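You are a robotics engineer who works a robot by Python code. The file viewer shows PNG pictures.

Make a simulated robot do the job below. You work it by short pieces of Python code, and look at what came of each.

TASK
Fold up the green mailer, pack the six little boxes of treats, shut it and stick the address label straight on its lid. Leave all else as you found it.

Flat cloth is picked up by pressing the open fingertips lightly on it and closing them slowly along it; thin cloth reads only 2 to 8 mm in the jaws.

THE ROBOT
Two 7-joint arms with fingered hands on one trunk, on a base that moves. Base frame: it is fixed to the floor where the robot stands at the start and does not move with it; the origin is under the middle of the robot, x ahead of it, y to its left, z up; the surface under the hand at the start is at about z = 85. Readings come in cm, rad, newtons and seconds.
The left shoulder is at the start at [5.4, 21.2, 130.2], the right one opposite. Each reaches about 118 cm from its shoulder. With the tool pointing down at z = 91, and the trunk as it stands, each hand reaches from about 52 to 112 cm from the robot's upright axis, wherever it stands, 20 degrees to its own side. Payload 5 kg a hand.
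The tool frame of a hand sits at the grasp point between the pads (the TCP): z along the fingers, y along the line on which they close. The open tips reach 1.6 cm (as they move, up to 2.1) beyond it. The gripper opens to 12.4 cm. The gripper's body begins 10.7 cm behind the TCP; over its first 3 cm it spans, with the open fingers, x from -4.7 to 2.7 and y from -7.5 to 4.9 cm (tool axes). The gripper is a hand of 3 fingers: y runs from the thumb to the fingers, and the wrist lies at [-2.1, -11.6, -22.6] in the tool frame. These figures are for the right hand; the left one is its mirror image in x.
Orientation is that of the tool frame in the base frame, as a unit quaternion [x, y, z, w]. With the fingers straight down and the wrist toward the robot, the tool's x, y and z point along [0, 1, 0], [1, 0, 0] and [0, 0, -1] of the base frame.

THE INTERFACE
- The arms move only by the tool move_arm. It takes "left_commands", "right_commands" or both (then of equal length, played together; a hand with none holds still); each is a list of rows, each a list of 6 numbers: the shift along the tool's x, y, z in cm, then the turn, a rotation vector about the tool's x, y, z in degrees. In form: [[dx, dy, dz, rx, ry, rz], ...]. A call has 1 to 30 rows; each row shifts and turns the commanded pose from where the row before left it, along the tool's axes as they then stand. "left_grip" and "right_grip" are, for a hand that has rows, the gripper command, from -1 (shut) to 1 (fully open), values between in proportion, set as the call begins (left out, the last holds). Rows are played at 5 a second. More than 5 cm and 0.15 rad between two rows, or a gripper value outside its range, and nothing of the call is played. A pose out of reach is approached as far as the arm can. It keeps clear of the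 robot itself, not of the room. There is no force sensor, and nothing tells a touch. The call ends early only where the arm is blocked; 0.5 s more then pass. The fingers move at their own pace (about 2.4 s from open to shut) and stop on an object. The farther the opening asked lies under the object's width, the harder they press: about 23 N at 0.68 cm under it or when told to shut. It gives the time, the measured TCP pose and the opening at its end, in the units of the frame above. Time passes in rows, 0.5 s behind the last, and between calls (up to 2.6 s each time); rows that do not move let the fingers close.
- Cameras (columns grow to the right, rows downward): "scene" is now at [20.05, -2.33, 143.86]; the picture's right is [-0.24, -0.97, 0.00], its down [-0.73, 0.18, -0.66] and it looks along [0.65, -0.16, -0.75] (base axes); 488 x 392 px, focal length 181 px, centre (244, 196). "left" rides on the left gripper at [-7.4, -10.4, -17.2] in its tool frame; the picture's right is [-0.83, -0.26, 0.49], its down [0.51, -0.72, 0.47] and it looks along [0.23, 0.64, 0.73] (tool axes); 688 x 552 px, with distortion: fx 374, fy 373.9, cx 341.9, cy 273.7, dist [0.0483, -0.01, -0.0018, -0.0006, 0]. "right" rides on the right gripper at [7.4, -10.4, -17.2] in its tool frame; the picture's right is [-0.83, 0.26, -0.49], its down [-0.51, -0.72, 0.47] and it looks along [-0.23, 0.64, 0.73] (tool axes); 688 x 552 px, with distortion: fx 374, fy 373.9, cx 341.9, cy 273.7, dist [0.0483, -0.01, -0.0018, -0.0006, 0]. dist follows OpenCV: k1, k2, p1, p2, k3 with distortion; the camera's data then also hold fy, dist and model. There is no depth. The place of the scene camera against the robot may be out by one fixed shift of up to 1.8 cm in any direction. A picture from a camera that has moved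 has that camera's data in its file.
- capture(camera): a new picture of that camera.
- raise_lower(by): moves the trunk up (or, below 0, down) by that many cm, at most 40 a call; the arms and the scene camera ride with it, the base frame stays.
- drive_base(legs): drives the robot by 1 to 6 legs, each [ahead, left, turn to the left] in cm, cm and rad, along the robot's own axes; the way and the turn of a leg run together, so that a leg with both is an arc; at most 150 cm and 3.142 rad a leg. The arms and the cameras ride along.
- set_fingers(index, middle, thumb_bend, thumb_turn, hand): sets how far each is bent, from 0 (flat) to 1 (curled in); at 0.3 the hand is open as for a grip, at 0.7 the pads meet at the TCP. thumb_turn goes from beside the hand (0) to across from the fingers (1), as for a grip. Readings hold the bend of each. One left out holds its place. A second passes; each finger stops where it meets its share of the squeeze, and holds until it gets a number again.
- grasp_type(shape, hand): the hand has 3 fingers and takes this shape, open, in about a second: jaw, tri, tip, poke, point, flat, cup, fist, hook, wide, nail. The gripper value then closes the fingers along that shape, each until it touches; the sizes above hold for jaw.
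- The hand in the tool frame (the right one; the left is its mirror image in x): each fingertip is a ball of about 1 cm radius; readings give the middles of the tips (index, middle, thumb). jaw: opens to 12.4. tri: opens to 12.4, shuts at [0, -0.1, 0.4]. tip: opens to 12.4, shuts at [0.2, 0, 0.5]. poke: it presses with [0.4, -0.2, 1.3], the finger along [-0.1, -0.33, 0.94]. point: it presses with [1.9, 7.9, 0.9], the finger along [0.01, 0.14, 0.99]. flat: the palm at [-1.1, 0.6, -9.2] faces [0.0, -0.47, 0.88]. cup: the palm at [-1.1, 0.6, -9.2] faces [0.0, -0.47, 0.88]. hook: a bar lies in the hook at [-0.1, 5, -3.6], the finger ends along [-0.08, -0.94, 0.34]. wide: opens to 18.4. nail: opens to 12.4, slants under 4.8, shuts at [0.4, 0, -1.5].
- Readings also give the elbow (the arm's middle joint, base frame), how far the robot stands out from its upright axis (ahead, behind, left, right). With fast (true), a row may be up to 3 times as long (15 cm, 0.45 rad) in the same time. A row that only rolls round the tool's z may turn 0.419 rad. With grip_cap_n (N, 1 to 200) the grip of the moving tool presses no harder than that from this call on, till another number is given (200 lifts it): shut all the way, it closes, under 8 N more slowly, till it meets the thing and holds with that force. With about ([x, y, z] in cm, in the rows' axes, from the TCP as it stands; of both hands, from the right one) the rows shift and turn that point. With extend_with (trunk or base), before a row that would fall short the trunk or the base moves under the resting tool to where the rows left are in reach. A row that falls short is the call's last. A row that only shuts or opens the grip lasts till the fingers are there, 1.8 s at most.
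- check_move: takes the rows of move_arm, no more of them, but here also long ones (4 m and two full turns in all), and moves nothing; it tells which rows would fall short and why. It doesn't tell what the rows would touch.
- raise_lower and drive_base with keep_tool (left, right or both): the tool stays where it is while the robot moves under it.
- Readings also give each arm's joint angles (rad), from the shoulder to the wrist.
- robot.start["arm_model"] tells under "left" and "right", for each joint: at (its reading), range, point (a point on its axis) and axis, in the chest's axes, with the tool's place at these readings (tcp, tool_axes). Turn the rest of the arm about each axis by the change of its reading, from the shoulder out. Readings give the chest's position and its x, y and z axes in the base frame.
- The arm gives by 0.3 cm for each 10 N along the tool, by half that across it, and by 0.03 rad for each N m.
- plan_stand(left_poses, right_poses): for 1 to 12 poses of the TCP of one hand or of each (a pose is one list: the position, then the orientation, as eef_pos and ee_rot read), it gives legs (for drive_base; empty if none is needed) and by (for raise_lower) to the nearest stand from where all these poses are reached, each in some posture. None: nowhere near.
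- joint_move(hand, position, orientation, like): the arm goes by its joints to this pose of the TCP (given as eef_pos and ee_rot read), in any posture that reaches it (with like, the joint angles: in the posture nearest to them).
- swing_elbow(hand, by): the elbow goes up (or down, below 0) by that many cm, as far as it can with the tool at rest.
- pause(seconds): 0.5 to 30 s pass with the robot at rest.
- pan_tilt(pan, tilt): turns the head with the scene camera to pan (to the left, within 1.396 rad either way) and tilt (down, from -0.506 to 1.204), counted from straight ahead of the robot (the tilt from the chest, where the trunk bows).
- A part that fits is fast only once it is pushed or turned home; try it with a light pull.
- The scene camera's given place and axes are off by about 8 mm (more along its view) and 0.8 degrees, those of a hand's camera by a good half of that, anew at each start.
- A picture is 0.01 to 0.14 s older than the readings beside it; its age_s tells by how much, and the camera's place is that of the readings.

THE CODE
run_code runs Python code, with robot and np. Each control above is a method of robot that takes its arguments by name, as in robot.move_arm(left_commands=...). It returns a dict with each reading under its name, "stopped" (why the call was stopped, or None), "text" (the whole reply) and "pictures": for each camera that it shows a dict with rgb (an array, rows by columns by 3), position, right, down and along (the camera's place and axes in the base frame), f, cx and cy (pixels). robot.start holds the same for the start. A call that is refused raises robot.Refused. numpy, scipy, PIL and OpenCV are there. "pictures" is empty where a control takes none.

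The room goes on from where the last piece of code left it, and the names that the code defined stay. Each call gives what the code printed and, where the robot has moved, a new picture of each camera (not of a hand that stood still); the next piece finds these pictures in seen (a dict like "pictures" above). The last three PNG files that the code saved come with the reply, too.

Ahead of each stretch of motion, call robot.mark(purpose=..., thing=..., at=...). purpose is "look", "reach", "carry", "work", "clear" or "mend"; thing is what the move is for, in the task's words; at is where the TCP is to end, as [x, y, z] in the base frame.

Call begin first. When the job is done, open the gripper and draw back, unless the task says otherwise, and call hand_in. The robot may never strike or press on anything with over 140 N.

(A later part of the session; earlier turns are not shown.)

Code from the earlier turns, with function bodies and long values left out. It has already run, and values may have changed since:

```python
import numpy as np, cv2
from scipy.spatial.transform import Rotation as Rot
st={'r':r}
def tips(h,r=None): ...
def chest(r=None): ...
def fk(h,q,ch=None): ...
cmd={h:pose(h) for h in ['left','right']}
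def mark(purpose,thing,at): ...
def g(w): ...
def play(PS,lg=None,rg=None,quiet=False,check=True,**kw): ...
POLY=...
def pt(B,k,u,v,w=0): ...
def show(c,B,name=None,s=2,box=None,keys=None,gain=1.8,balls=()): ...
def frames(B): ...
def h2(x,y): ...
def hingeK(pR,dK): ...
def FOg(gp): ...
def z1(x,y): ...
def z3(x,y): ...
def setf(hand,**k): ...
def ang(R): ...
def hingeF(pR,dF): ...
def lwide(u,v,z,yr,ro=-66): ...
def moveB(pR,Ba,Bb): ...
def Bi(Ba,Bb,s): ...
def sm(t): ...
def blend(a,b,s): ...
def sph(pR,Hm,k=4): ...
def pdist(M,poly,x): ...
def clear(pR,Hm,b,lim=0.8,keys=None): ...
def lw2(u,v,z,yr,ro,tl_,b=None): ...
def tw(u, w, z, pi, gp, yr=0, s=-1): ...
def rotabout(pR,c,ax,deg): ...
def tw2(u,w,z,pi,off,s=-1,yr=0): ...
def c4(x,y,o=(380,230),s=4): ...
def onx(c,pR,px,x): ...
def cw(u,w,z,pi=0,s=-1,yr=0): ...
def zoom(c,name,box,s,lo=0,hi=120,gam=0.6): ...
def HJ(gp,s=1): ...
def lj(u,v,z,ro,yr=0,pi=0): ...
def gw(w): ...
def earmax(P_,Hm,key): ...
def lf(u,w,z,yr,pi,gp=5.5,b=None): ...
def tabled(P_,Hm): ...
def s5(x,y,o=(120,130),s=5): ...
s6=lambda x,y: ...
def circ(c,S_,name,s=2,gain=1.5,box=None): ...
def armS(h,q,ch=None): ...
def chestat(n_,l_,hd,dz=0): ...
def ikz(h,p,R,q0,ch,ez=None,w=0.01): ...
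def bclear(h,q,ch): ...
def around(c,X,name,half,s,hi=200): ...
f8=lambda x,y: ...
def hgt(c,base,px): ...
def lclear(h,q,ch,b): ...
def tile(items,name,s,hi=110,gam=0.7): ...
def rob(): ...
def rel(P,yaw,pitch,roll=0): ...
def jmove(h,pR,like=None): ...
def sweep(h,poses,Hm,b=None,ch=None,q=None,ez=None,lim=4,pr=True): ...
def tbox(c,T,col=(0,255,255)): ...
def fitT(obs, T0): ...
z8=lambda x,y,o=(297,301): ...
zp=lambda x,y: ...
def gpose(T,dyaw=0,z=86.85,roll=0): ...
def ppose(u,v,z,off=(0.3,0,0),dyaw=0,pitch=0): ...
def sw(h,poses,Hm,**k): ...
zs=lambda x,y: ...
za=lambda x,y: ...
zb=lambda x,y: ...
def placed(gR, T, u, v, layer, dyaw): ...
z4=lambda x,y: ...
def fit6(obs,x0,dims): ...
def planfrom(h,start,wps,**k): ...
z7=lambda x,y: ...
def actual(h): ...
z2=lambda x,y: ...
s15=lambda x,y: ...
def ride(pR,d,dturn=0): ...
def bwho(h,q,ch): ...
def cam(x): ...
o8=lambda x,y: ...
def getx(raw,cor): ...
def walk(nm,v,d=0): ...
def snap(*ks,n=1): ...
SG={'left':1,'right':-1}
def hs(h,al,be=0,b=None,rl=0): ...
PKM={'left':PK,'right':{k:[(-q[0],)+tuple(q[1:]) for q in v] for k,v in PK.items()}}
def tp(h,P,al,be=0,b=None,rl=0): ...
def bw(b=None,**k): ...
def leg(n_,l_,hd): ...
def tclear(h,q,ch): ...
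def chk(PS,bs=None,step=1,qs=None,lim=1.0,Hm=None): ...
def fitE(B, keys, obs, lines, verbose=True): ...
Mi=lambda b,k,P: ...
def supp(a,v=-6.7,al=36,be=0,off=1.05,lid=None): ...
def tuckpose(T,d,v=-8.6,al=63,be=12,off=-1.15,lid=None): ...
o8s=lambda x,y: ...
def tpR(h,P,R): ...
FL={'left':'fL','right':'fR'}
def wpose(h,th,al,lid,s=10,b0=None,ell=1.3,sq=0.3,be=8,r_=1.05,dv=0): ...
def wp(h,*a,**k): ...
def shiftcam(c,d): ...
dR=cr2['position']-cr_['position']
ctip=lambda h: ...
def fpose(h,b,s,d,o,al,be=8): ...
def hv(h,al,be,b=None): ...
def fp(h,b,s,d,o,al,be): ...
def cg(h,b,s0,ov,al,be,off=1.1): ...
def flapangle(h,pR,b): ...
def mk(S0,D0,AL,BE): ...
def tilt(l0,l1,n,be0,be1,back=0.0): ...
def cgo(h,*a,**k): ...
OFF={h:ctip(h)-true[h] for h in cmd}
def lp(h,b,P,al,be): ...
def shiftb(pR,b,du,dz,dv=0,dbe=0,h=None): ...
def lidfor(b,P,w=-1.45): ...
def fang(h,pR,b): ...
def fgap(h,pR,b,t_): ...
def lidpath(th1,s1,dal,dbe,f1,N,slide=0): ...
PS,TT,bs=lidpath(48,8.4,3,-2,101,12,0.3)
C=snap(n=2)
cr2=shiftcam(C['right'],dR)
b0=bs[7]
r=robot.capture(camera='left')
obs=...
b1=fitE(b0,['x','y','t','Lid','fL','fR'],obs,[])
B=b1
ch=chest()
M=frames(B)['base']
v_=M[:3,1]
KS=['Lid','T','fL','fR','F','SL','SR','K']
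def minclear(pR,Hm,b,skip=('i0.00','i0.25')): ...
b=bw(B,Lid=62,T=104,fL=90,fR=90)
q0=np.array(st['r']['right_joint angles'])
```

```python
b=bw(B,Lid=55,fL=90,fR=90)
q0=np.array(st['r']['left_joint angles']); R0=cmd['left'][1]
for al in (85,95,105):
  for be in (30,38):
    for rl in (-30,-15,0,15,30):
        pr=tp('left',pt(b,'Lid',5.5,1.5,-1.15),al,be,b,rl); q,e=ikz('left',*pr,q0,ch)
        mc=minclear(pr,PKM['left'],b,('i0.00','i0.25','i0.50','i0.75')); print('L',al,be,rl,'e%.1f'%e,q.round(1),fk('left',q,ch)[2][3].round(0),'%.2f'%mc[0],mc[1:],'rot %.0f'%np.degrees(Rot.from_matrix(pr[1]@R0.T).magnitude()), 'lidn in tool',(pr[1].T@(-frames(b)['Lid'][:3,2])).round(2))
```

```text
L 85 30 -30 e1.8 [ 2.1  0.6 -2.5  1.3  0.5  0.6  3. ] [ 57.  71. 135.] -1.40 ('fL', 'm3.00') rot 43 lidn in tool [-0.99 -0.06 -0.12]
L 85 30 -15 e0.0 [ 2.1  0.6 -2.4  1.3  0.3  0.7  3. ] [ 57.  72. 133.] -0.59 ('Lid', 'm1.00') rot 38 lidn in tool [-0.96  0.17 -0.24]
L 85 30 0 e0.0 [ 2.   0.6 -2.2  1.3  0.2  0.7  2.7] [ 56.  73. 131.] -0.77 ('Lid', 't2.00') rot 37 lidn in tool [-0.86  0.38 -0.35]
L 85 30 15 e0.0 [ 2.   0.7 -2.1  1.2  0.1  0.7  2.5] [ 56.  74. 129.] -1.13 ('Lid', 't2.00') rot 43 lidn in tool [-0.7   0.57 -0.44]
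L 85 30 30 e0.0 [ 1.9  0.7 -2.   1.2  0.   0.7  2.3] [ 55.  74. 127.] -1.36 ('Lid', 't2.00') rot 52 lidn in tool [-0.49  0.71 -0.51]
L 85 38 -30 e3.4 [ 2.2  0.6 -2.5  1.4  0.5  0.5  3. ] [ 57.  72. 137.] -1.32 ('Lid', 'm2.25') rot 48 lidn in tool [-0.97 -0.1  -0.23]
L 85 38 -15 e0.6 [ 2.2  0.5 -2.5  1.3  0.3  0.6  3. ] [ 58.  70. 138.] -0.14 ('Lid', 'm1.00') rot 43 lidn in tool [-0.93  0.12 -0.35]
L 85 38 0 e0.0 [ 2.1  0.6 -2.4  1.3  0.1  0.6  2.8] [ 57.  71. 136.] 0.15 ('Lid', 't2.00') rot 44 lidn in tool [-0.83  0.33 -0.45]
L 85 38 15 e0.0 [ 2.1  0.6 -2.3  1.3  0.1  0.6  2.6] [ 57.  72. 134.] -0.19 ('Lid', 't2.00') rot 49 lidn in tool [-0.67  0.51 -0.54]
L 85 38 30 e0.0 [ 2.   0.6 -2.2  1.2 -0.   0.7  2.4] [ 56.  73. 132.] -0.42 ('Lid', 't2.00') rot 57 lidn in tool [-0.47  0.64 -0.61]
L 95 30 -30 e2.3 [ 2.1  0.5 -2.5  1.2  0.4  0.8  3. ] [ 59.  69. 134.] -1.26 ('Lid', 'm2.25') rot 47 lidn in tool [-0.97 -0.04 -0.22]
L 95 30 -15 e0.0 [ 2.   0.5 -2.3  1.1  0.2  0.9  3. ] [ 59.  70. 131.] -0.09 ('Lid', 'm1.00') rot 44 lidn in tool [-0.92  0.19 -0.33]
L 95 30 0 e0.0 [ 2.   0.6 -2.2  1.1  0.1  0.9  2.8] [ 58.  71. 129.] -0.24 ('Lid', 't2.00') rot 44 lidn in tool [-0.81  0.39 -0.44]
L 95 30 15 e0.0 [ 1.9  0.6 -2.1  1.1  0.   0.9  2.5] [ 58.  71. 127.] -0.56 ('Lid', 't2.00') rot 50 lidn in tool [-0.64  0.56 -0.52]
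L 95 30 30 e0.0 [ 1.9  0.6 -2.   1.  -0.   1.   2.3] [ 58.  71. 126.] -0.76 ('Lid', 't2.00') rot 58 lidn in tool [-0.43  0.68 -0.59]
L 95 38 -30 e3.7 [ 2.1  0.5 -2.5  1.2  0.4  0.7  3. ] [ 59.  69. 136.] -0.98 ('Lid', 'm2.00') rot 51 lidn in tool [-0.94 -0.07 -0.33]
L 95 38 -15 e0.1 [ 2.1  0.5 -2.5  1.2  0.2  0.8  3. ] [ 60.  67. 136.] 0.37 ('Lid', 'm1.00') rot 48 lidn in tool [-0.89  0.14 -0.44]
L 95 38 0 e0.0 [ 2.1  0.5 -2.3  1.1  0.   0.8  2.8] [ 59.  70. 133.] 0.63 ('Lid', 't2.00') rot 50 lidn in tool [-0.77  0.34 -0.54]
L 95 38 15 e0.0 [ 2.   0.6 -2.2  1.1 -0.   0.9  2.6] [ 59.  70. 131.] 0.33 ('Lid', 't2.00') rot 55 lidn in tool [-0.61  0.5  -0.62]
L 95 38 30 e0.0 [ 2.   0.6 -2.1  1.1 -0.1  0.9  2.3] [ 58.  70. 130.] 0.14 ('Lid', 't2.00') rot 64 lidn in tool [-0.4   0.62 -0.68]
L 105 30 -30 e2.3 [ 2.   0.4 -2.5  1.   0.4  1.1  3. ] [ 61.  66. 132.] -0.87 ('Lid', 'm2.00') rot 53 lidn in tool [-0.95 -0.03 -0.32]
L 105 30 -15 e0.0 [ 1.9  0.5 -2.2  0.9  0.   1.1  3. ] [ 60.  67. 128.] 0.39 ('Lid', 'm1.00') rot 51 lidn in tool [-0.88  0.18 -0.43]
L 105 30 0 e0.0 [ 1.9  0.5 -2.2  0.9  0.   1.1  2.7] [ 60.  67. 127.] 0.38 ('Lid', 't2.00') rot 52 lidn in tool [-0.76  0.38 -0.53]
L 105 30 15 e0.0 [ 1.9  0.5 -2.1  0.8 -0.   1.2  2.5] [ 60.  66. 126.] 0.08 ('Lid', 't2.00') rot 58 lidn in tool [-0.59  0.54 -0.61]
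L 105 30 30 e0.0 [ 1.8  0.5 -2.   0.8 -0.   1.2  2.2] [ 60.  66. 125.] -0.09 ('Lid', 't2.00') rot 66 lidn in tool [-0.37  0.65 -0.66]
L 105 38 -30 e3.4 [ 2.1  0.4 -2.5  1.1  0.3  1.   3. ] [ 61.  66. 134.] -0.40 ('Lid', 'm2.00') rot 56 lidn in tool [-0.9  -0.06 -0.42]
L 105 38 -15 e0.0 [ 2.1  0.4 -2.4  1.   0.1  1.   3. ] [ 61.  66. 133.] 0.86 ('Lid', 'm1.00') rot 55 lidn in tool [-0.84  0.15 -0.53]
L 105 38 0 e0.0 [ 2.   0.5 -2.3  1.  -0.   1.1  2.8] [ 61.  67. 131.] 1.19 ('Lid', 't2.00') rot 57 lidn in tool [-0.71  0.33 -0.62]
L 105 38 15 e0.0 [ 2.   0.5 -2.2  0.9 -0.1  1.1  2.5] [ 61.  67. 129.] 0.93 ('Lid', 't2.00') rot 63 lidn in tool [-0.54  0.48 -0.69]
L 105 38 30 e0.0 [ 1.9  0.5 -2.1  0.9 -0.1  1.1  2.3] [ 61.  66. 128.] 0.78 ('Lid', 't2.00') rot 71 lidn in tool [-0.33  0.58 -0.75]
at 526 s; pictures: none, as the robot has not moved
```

```python
TR={h:(actual(h)[0]+(dR if h=='right' else 0),actual(h)[1]) for h in ('left','right')}
tl={h:np.array(st['r'][h+'_fingertips'][0]) for h in TR}
g0={h:fgap(h,TR[h],B,B[FL[h]])[0] for h in TR}; print(g0)
PS={'left':[],'right':[]}; TT={'left':[],'right':[]}; bs=[]
seq=[(41.3,0.0,0,0,104),(43.3,-0.1,0.3,0,103),(45.3,-0.2,0.6,0,102),(47.3,-0.3,0.6,0,100),(49.3,-0.35,-1.5,1,None),(51.3,-0.4,-4,3,None),(53.3,-0.45,-6.5,5,None),(55,-0.5,-8,7,None)]
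lat={h:0 for h in TR}
for th_,ds,dal,dbe,ft in seq:
    b=bw(B,Lid=th_,fL=ft or 91,fR=ft or 91); bs.append(b)
    for h in PS:
        p,R=TR[h]; c=p+R@tl[h]; q=Mi(B,'Lid',c)
        Q=Rot.from_rotvec(v_*np.radians(dbe)).as_matrix()@Rot.from_euler('z',-SG[h]*dal,degrees=True).as_matrix()
        tgt=pt(b,'Lid',q[0]+ds-0.08,q[1],q[2]); pr=(tgt-Q@R@tl[h],Q@R)
        if ft:
            p0=pr[0]
            for k in range(4):
                gp=fgap(h,pr,b,ft)[0]-g0[h]; pr=(pr[0]-SG[h]*v_*gp,pr[1])
            lat[h]=pr[0]-p0
        else: pr=(pr[0]+lat[h],pr[1])
        TT[h].append(pr); Rc=Q@cmd[h][1]; cc=cmd[h][0]+cmd[h][1]@tl[h]
        PS[h].append((cc+(pr[0]+pr[1]@tl[h]-c)-Rc@tl[h],Rc))
        print(h[0],th_,Mi(b,'Lid',pr[0]+pr[1]@tl[h]).round(2),fang(h,pr,b),end='  ')
    print()
chk(TT,bs,step=2,lim=1.0)
```

```text
{'left': np.float64(0.011435471819696286), 'right': np.float64(0.2655833802077878)}
l 41.3 [ 9.26 10.44 -0.86] (np.float64(103.5), 't1.00')  r 41.3 [  8.54 -10.89  -1.14] (np.float64(94.5), 't1.00')  
l 43.3 [ 9.16 10.47 -0.86] (np.float64(102.0), 't1.00')  r 43.3 [  8.44 -10.92  -1.14] (np.float64(93.0), 't1.00')  
l 45.3 [ 9.06 10.49 -0.86] (np.float64(101.0), 't1.00')  r 45.3 [  8.34 -10.95  -1.14] (np.float64(91.5), 't1.00')  
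l 47.3 [ 8.96 10.55 -0.86] (np.float64(99.0), 't1.00')  r 47.3 [  8.24 -11.02  -1.14] (np.float64(89.0), 't1.00')  
l 49.3 [ 8.91 10.55 -0.86] (np.float64(106.5), 't1.00')  r 49.3 [  8.19 -11.02  -1.14] (np.float64(95.5), 't1.00')  
l 51.3 [ 8.86 10.55 -0.86] (np.float64(120.0), 't1.00')  r 51.3 [  8.14 -11.02  -1.14] (np.float64(107.5), 't1.00')  
l 53.3 [ 8.81 10.55 -0.86] (np.float64(140.0), 't1.00')  r 53.3 [  8.09 -11.02  -1.14] (np.float64(140.0), 't1.00')  
l 55 [ 8.76 10.55 -0.86] (np.float64(140.0), 't1.00')  r 55 [  8.04 -11.02  -1.14] (np.float64(140.0), 't1.00')  
0 hh 23.2  | l e0.0 el[ 46.  80. 117.] q5 0.6 q6 2.3 bd 53 tb 8 {'Lid:i0.00': 0.28, 'fL:i0.50': 0.3, 'Lid:t1.00': 0.54, 'fL:t1.00': 0.01} | r e0.0 el[ 37. -10.  86.] q5 -1.0 q6 2.7 bd 16 tb 2 {'Lid:i0.25': 0.04, 'fR:i0.50': 0.04, 'fR:t1.00': 0.27, 'Lid:t1.00': 0.89}
2 hh 23.4  | l e0.0 el[ 46.  80. 117.] q5 0.6 q6 2.3 bd 54 tb 8 {'Lid:i0.00': 0.22, 'fL:i0.50': 0.25, 'Lid:t1.00': 0.45, 'fL:t1.00': 0.01} | r e0.0 el[ 36. -10.  86.] q5 -1.0 q6 2.7 bd 16 tb 2 {'Lid:i0.25': 0.05, 'fR:i0.50': 0.07, 'fR:t1.00': 0.27, 'Lid:t1.00': 0.76}
4 hh 23.0  | l e0.0 el[ 45.  81. 116.] q5 0.5 q6 2.3 bd 54 tb 7 {'Lid:i0.50': 0.14, 'fL:i0.50': 0.14, 'fL:t1.00': -0.3, 'Lid:t1.00': 0.3} | r e0.0 el[36. -9. 85.] q5 -1.0 q6 2.7 bd 17 tb 2 {'Lid:i0.25': 0.04, 'fR:i0.25': 0.06, 'Lid:t1.00': 0.52, 'fR:t2.00': -0.14}
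6 hh 21.6  | l e0.0 el[ 43.  82. 116.] q5 0.4 q6 2.2 bd 53 tb 8 {'Lid:i0.50': -0.04, 'fL:i0.50': -0.04, 'Lid:t1.00': -0.09, 'fL:t2.00': -0.77} | r e0.0 el[35. -6. 85.] q5 -1.1 q6 2.7 bd 19 tb 3 {'Lid:i0.25': 0.02, 'fR:i0.50': 0.03, 'Lid:t1.00': -0.04, 'fR:t1.75': -0.75}
7 hh 21.2  | l e0.0 el[ 43.  83. 116.] q5 0.3 q6 2.2 bd 53 tb 9 {'Lid:i0.50': -0.11, 'fL:i0.50': -0.11, 'Lid:t1.00': -0.28, 'fL:t1.75': -0.91} | r e0.0 el[35. -5. 85.] q5 -1.1 q6 2.6 bd 19 tb 3 {'Lid:i0.25': 0.02, 'fR:i0.50': 0.03, 'Lid:t1.00': -0.3, 'fR:t1.75': -0.95, 'T:t2.00': 0.71}
at 526 s; pictures: none, as the robot has not moved
```

```python
PS={'left':[],'right':[]}; TT={'left':[],'right':[]}; bs=[]
seq=[(41.3,0.0,0.5,0,104),(43.3,-0.1,1.2,0,103),(45.3,-0.2,2.0,0,102),(47.3,-0.3,3.0,0,100),(49.3,-0.35,5.5,0.5,None),(51.3,-0.4,8,1.5,None),(53.3,-0.45,10,3,None),(55,-0.5,11.5,5,None)]
for th_,ds,dal,dbe,ft in seq:
    b=bw(B,Lid=th_,fL=ft or 91,fR=ft or 91); bs.append(b)
    for h in PS:
        p,R=TR[h]; c=p+R@tl[h]; q=Mi(B,'Lid',c)
        Q=Rot.from_rotvec(v_*np.radians(dbe)).as_matrix()@Rot.from_euler('z',-SG[h]*dal,degrees=True).as_matrix()
        tgt=pt(b,'Lid',q[0]+ds-0.08,q[1],q[2]); pr=(tgt-Q@R@tl[h],Q@R)
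        TT[h].append(pr); Rc=Q@cmd[h][1]; cc=cmd[h][0]+cmd[h][1]@tl[h]
        PS[h].append((cc+(pr[0]+pr[1]@tl[h]-c)-Rc@tl[h],Rc))
        print(h[0],th_,Mi(b,'Lid',pr[0]+pr[1]@tl[h]).round(2),fang(h,(pr[0]-SG[h]*v_*g0[h],pr[1]),b),end='  ')
    print()
chk(TT,bs,step=2,lim=1.0)
```

```text
l 41.3 [ 9.26 10.4  -0.86] (np.float64(104.5), 't1.00')  r 41.3 [  8.54 -10.84  -1.14] (np.float64(104.0), 't1.00')  
l 43.3 [ 9.16 10.4  -0.86] (np.float64(104.0), 't1.00')  r 43.3 [  8.44 -10.84  -1.14] (np.float64(103.0), 't1.00')  
l 45.3 [ 9.06 10.4  -0.86] (np.float64(103.0), 't1.00')  r 45.3 [  8.34 -10.84  -1.14] (np.float64(102.0), 't1.00')  
l 47.3 [ 8.96 10.4  -0.86] (np.float64(101.5), 't1.00')  r 47.3 [  8.24 -10.84  -1.14] (np.float64(100.0), 't1.00')  
l 49.3 [ 8.91 10.4  -0.86] (np.float64(95.5), 't1.00')  r 49.3 [  8.19 -10.84  -1.14] (np.float64(93.0), 't1.00')  
l 51.3 [ 8.86 10.4  -0.86] (np.float64(88.5), 't1.00')  r 51.3 [  8.14 -10.84  -1.14] (np.float64(84.5), 't1.00')  
l 53.3 [ 8.81 10.4  -0.86] (np.float64(81.5), 't1.00')  r 53.3 [  8.09 -10.84  -1.14] (np.float64(76.0), 't1.00')  
l 55 [ 8.76 10.4  -0.86] (np.float64(74.5), 't1.00')  r 55 [  8.04 -10.84  -1.14] (np.float64(70.5), 't2.00')  
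0 hh 23.2  | l e0.0 el[ 46.  80. 117.] q5 0.6 q6 2.3 bd 53 tb 8 {'Lid:i0.00': 0.28, 'fL:i0.50': 0.31, 'Lid:t1.00': 0.52, 'fL:t1.00': -0.01} | r e0.0 el[ 37. -10.  86.] q5 -1.0 q6 2.7 bd 16 tb 2 {'Lid:i0.25': 0.04, 'fR:i0.50': 0.04, 'fR:t1.00': 0.25, 'Lid:t1.00': 0.87}
2 hh 23.6  | l e0.0 el[ 47.  80. 117.] q5 0.6 q6 2.4 bd 54 tb 8 {'Lid:i0.00': 0.22, 'fL:i0.50': 0.28, 'Lid:t1.00': 0.41, 'fL:t1.00': -0.01} | r e0.0 el[ 36. -11.  86.] q5 -0.9 q6 2.7 bd 16 tb 2 {'Lid:i0.00': 0.05, 'fR:i0.50': 0.07, 'Lid:t1.00': 0.73, 'fR:t1.00': 0.25}
4 hh 24.5  | l e0.0 el[ 48.  79. 118.] q5 0.7 q6 2.4 bd 54 tb 7 {'Lid:i0.00': 0.15, 'fL:i0.50': 0.27, 'Lid:t1.00': 0.33, 'fL:t1.00': -0.07} | r e0.0 el[ 36. -12.  87.] q5 -0.9 q6 2.7 bd 15 tb 2 {'Lid:i0.00': 0.05, 'fR:i0.50': 0.12, 'fR:t1.00': 0.21, 'Lid:t1.00': 0.66}
6 hh 25.6  | l e0.0 el[ 49.  79. 119.] q5 0.8 q6 2.5 bd 54 tb 7 {'Lid:i0.00': 0.05, 'fL:i0.50': 0.23, 'Lid:t1.00': 0.3, 'fL:t1.00': 0.15} | r e0.0 el[ 37. -15.  88.] q5 -0.8 q6 2.7 bd 14 tb 2 {'Lid:i0.00': 0.06, 'fR:i0.25': 0.16, 'Lid:t1.00': 0.66, 'fR:t1.00': 0.51}
7 hh 26.0  | l e0.0 el[ 50.  78. 119.] q5 0.8 q6 2.6 bd 54 tb 8 {'Lid:i0.00': -0.01, 'fL:i0.50': 0.18, 'Lid:t1.00': 0.3, 'fL:t1.00': 0.21} | r e0.0 el[ 37. -15.  88.] q5 -0.8 q6 2.7 bd 14 tb 3 {'Lid:i0.00': 0.06, 'fR:i0.50': 0.17, 'Lid:t1.00': 0.67, 'fR:t1.00': 0.61}
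at 526 s; pictures: none, as the robot has not moved
```

```python
mark('work','lid of the mailer',PS['left'][-1][0])
play(PS)
print(st['r']['left_bend'],st['r']['right_bend'])
C=snap(n=2); cr2=shiftcam(C['right'],dR); b0=bs[-1]
show(C['left'],b0,'l.png',2); show(cr2,b0,'r.png',2); show(C['scene'],b0,'s.png',8,box=(170,150,300,270))
```

```text
rows 8
left p [97.08 46.74 98.24] dev [-0.39  0.31  0.04] rot [-0.18 -0.01  0.75] gap 0.0 poke elbow [ 49.36  78.71 119.31] 
   tips [[96.24, 46.75, 98.89], [96.98, 52.56, 97.22], [97.21, 51.7, 99.37]] tool [[-0.57, -0.9, 0.04], [1.27, -0.47, -5.75], [-0.93, -0.38, -4.99]] 
   q [1.642, 0.806, -1.819, 1.173, 0.401, 0.782, 2.567]
right p [88.6  27.1  98.12] dev [-0.06 -0.06  0.04] rot [0.35 0.03 0.09] gap 0.01 poke elbow [ 36.01 -13.61  86.84] 
   tips [[88.97, 27.37, 98.61], [84.37, 23.17, 97.04], [85.09, 23.57, 99.32]] tool [[0.51, 0.04, 0.43], [-1.33, -0.36, -5.71], [0.99, -0.33, -5.02]] 
   q [0.579, 0.393, -0.656, 1.995, -0.62, -0.794, 2.632]
[0.74, 0.93, 1.0, 1.0] [0.71, 0.93, 1.0, 1.0]
at 528 s; pictures: scene, right, left, l.png, r.png, s.png
```

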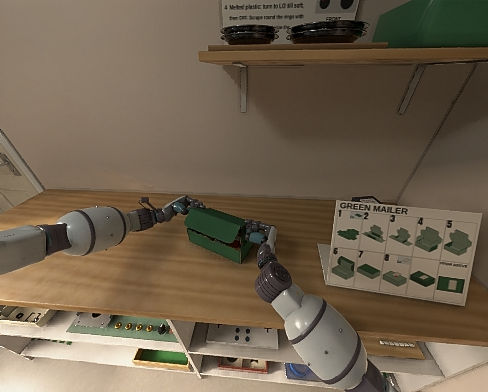

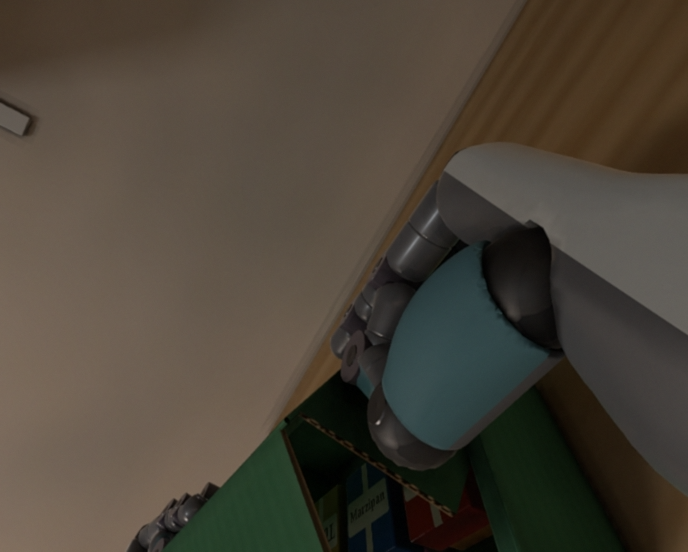

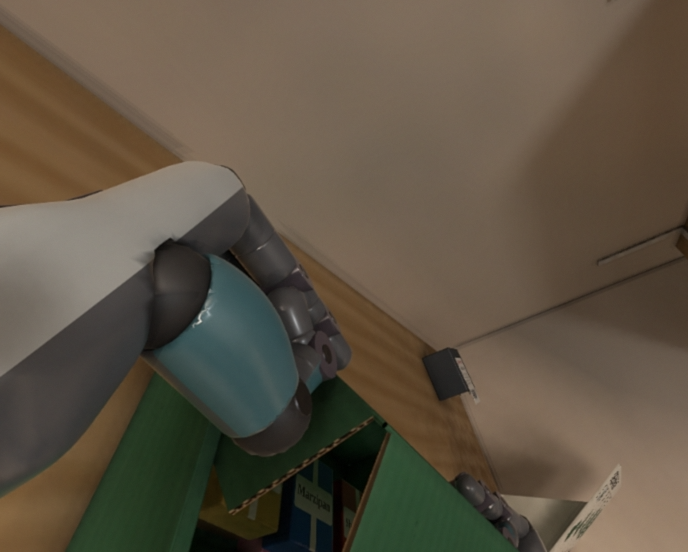

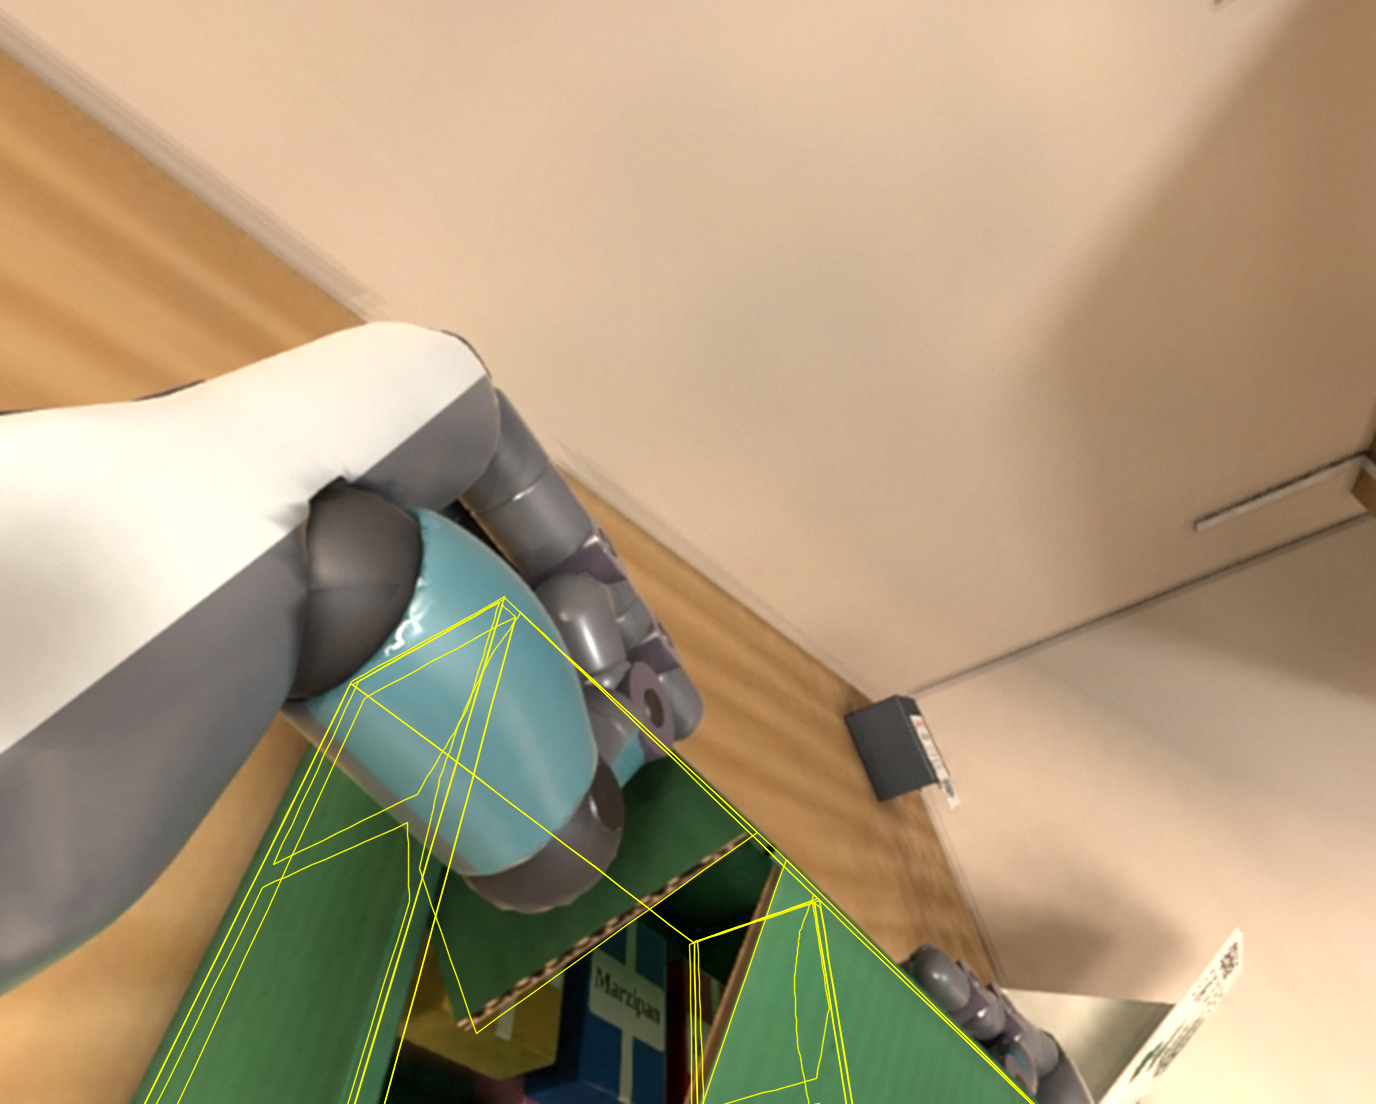

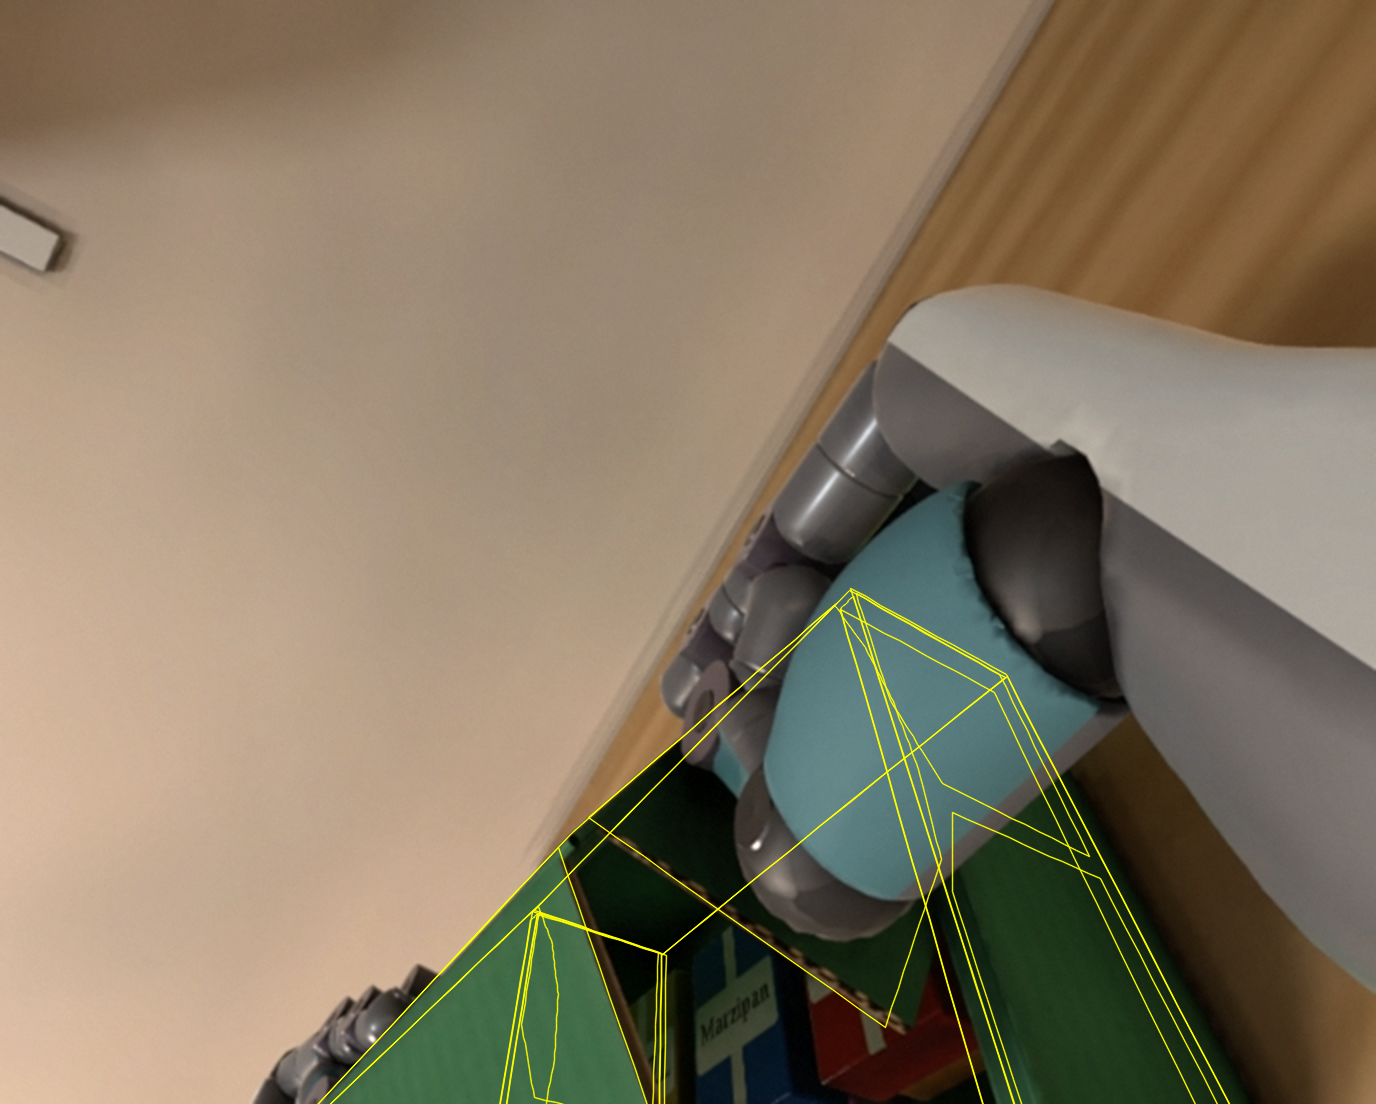

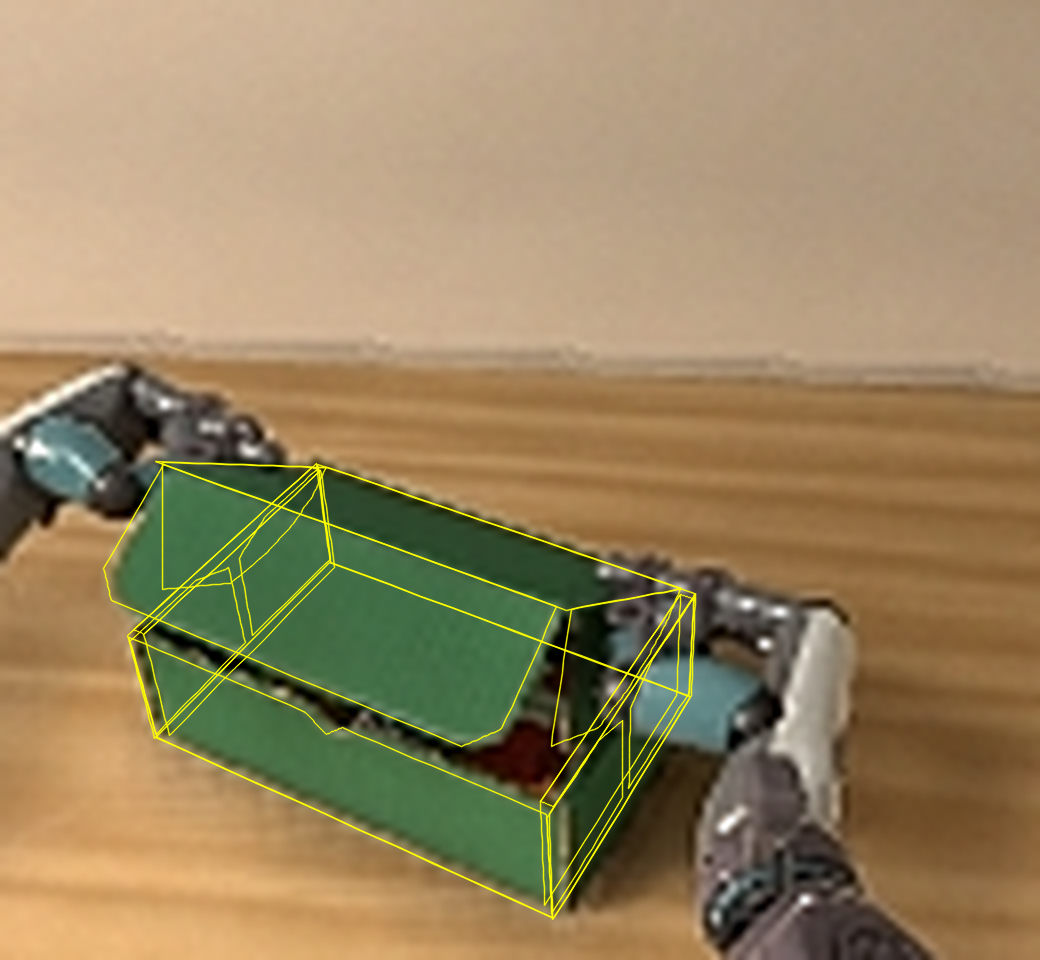

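```python
obs=[(C['left'],'Lid',15.85,11.75,*h2(771,850)),(C['left'],'fL',12.8,6.84,*h2(462,1026)),(cr2,'Lid',15.85,-11.75,*h2(571,843)),(cr2,'fR',12.8,-6.84,*h2(903,1030)),
(C['scene'],'F',-7.84,12.5,*o8s(138,632)),(C['scene'],'F',0,12.5,*o8s(163,733)),(C['scene'],'F',0,-12.5,*o8s(564,907))]
b1=fitE(b0,['x','y','t','Lid','fL','fR'],obs,[])
for h in ('left','right'):
    P=np.array(tips(h)[0])+(dR if h=='right' else 0); print(h,Mi(b1,'Lid',P).round(2))
B=bw(b1,fL=89,fR=89); M=frames(B)['base']; u_=M[:3,0]; v_=M[:3,1]
RL=hs('left',105,38,B,10)
st0=cmd['left']; c0=ctip('left'); print(Mi(B,'Lid',c0))
PS={'left':[]}; N=12
for i in range(1,N+1):
    f=i/N; fr=min(1,f*1.25); fr=fr*(2-fr)*0.5+0.5*fr; R=blend(st0,(st0[0],RL),fr)[1]
    ft=max(0,(f-0.25)/0.75); ft=ft*ft*(3-2*ft)
    q0=Mi(B,'Lid',c0); lift=min(1,f*4)
    P=pt(B,'Lid',q0[0]+(5.5-q0[0])*min(1,ft*1.3),q0[1]+0.3*lift*(1-ft)+(1.5-q0[1])*ft,q0[2]+(-2.3-q0[2])*lift)
    p,R=tpR('left',P,R); PS['left'].append((p+OFF['left']*f,R))
PS['right']=[cmd['right']]*N
chk(PS,B,step=1,lim=1.0)
```

```text
{'x': 90.78, 'y': 37.95, 't': -23.3, 'Lid': 55.22, 'fL': 87.85, 'fR': 87.7} res [ 0.3 -0.5 -0.1  0.2  0.7  0.2 -0.1 -0.2 -1.1  0.6 -0.7  0.5 -1.7  1.6]
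left [ 8.85 10.24 -0.83]
right [  8.24 -10.53  -1.19]
[ 7.42 10.13 -1.46]
0 hh 26.2  | l e0.0 el[ 52.  77. 121.] q5 0.9 q6 2.6 bd 53 tb 10 {'Lid:i0.00': 0.68, 'Lid:t1.00': 0.45, 'fL:t1.00': 0.45} | r e0.0 el[ 36. -14.  87.] q5 -0.8 q6 2.6 bd 14 tb 2 {'Lid:i0.00': 0.01, 'fR:i0.50': 0.15, 'Lid:t1.00': 0.35, 'fR:t1.00': 0.25}
1 hh 26.8  | l e0.0 el[ 54.  75. 122.] q5 1.0 q6 2.6 bd 53 tb 11 {'Lid:i0.00': 0.97} | r e0.0 el[ 36. -14.  87.] q5 -0.8 q6 2.6 bd 14 tb 2 {'Lid:i0.00': 0.01, 'fR:i0.50': 0.15, 'Lid:t1.00': 0.35, 'fR:t1.00': 0.25}
2 hh 26.8  | l e0.0 el[ 55.  74. 124.] q5 1.0 q6 2.6 bd 52 tb 12 {} | r e0.0 el[ 36. -14.  87.] q5 -0.8 q6 2.6 bd 14 tb 2 {'Lid:i0.00': 0.01, 'fR:i0.50': 0.15, 'Lid:t1.00': 0.35, 'fR:t1.00': 0.25}
3 hh 26.0  | l e0.0 el[ 56.  72. 125.] q5 1.1 q6 2.6 bd 52 tb 12 {} | r e0.0 el[ 36. -14.  87.] q5 -0.8 q6 2.6 bd 14 tb 2 {'Lid:i0.00': 0.01, 'fR:i0.50': 0.15, 'Lid:t1.00': 0.35, 'fR:t1.00': 0.25}
4 hh 24.7  | l e0.0 el[ 58.  71. 125.] q5 1.1 q6 2.6 bd 50 tb 12 {} | r e0.0 el[ 36. -14.  87.] q5 -0.8 q6 2.6 bd 14 tb 2 {'Lid:i0.00': 0.01, 'fR:i0.50': 0.15, 'Lid:t1.00': 0.35, 'fR:t1.00': 0.25}
5 hh 23.1  | l e0.0 el[ 59.  70. 126.] q5 1.1 q6 2.6 bd 48 tb 12 {} | r e0.0 el[ 36. -14.  87.] q5 -0.8 q6 2.6 bd 14 tb 2 {'Lid:i0.00': 0.01, 'fR:i0.50': 0.15, 'Lid:t1.00': 0.35, 'fR:t1.00': 0.25}
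6 hh 21.3  | l e0.0 el[ 59.  68. 127.] q5 1.1 q6 2.6 bd 47 tb 12 {} | r e0.0 el[ 36. -14.  87.] q5 -0.8 q6 2.6 bd 14 tb 2 {'Lid:i0.00': 0.01, 'fR:i0.50': 0.15, 'Lid:t1.00': 0.35, 'fR:t1.00': 0.25}
7 hh 19.5  | l e0.0 el[ 60.  67. 128.] q5 1.1 q6 2.6 bd 45 tb 12 {} | r e0.0 el[ 36. -14.  87.] q5 -0.8 q6 2.6 bd 14 tb 2 {'Lid:i0.00': 0.01, 'fR:i0.50': 0.15, 'Lid:t1.00': 0.35, 'fR:t1.00': 0.25}
8 hh 17.9  | l e0.0 el[ 61.  66. 128.] q5 1.1 q6 2.6 bd 43 tb 11 {} | r e0.0 el[ 36. -14.  87.] q5 -0.8 q6 2.6 bd 14 tb 2 {'Lid:i0.00': 0.01, 'fR:i0.50': 0.15, 'Lid:t1.00': 0.35, 'fR:t1.00': 0.25}
9 hh 16.6  | l e0.0 el[ 61.  66. 129.] q5 1.1 q6 2.6 bd 42 tb 11 {} | r e0.0 el[ 36. -14.  87.] q5 -0.8 q6 2.6 bd 14 tb 2 {'Lid:i0.00': 0.01, 'fR:i0.50': 0.15, 'Lid:t1.00': 0.35, 'fR:t1.00': 0.25}
10 hh 15.7  | l e0.0 el[ 61.  66. 129.] q5 1.1 q6 2.6 bd 41 tb 11 {} | r e0.0 el[ 36. -14.  87.] q5 -0.8 q6 2.6 bd 14 tb 2 {'Lid:i0.00': 0.01, 'fR:i0.50': 0.15, 'Lid:t1.00': 0.35, 'fR:t1.00': 0.25}
11 hh 15.4  | l e0.0 el[ 61.  66. 129.] q5 1.1 q6 2.6 bd 40 tb 11 {} | r e0.0 el[ 36. -14.  87.] q5 -0.8 q6 2.6 bd 14 tb 2 {'Lid:i0.00': 0.01, 'fR:i0.50': 0.15, 'Lid:t1.00': 0.35, 'fR:t1.00': 0.25}
at 528 s; pictures: none, as the robot has not moved
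```

```python
mark('reach','lid of the mailer',PS['left'][-1][0])
play({'left':PS['left']})
print(st['r']['left_bend'],st['r']['right_bend'])
for h in ('left','right'):
    P=np.array(tips(h)[0])+(dR if h=='right' else 0); print(h,Mi(B,'Lid',P).round(2))
C=snap(n=2); cr2=shiftcam(C['right'],dR); b0=B
show(C['left'],b0,'l.png',2); show(cr2,b0,'r.png',2); show(C['scene'],b0,'s.png',8,box=(170,150,300,270))
```

```text
rows 12
left p [96.3  37.59 97.94] dev [-0.14  0.42 -0.03] rot [ 0.05 -0.07  0.88] gap 0.0 poke elbow [ 60.59  66.72 129.36] 
   tips [[95.97, 36.99, 98.07], [99.5, 41.82, 100.55], [98.48, 40.12, 101.67]] tool [[-0.53, 0.08, 0.44], [1.27, -0.47, -5.75], [-0.85, -0.41, -4.92]] 
   q [1.967, 0.478, -2.155, 0.948, -0.119, 1.073, 2.63]
[0.71, 0.93, 1.0, 1.0] [0.71, 0.93, 1.0, 1.0]
left [ 5.44  1.17 -2.27]
right [  8.18 -10.65  -1.23]
at 531 s; pictures: scene, left, l.png, r.png, s.png
```

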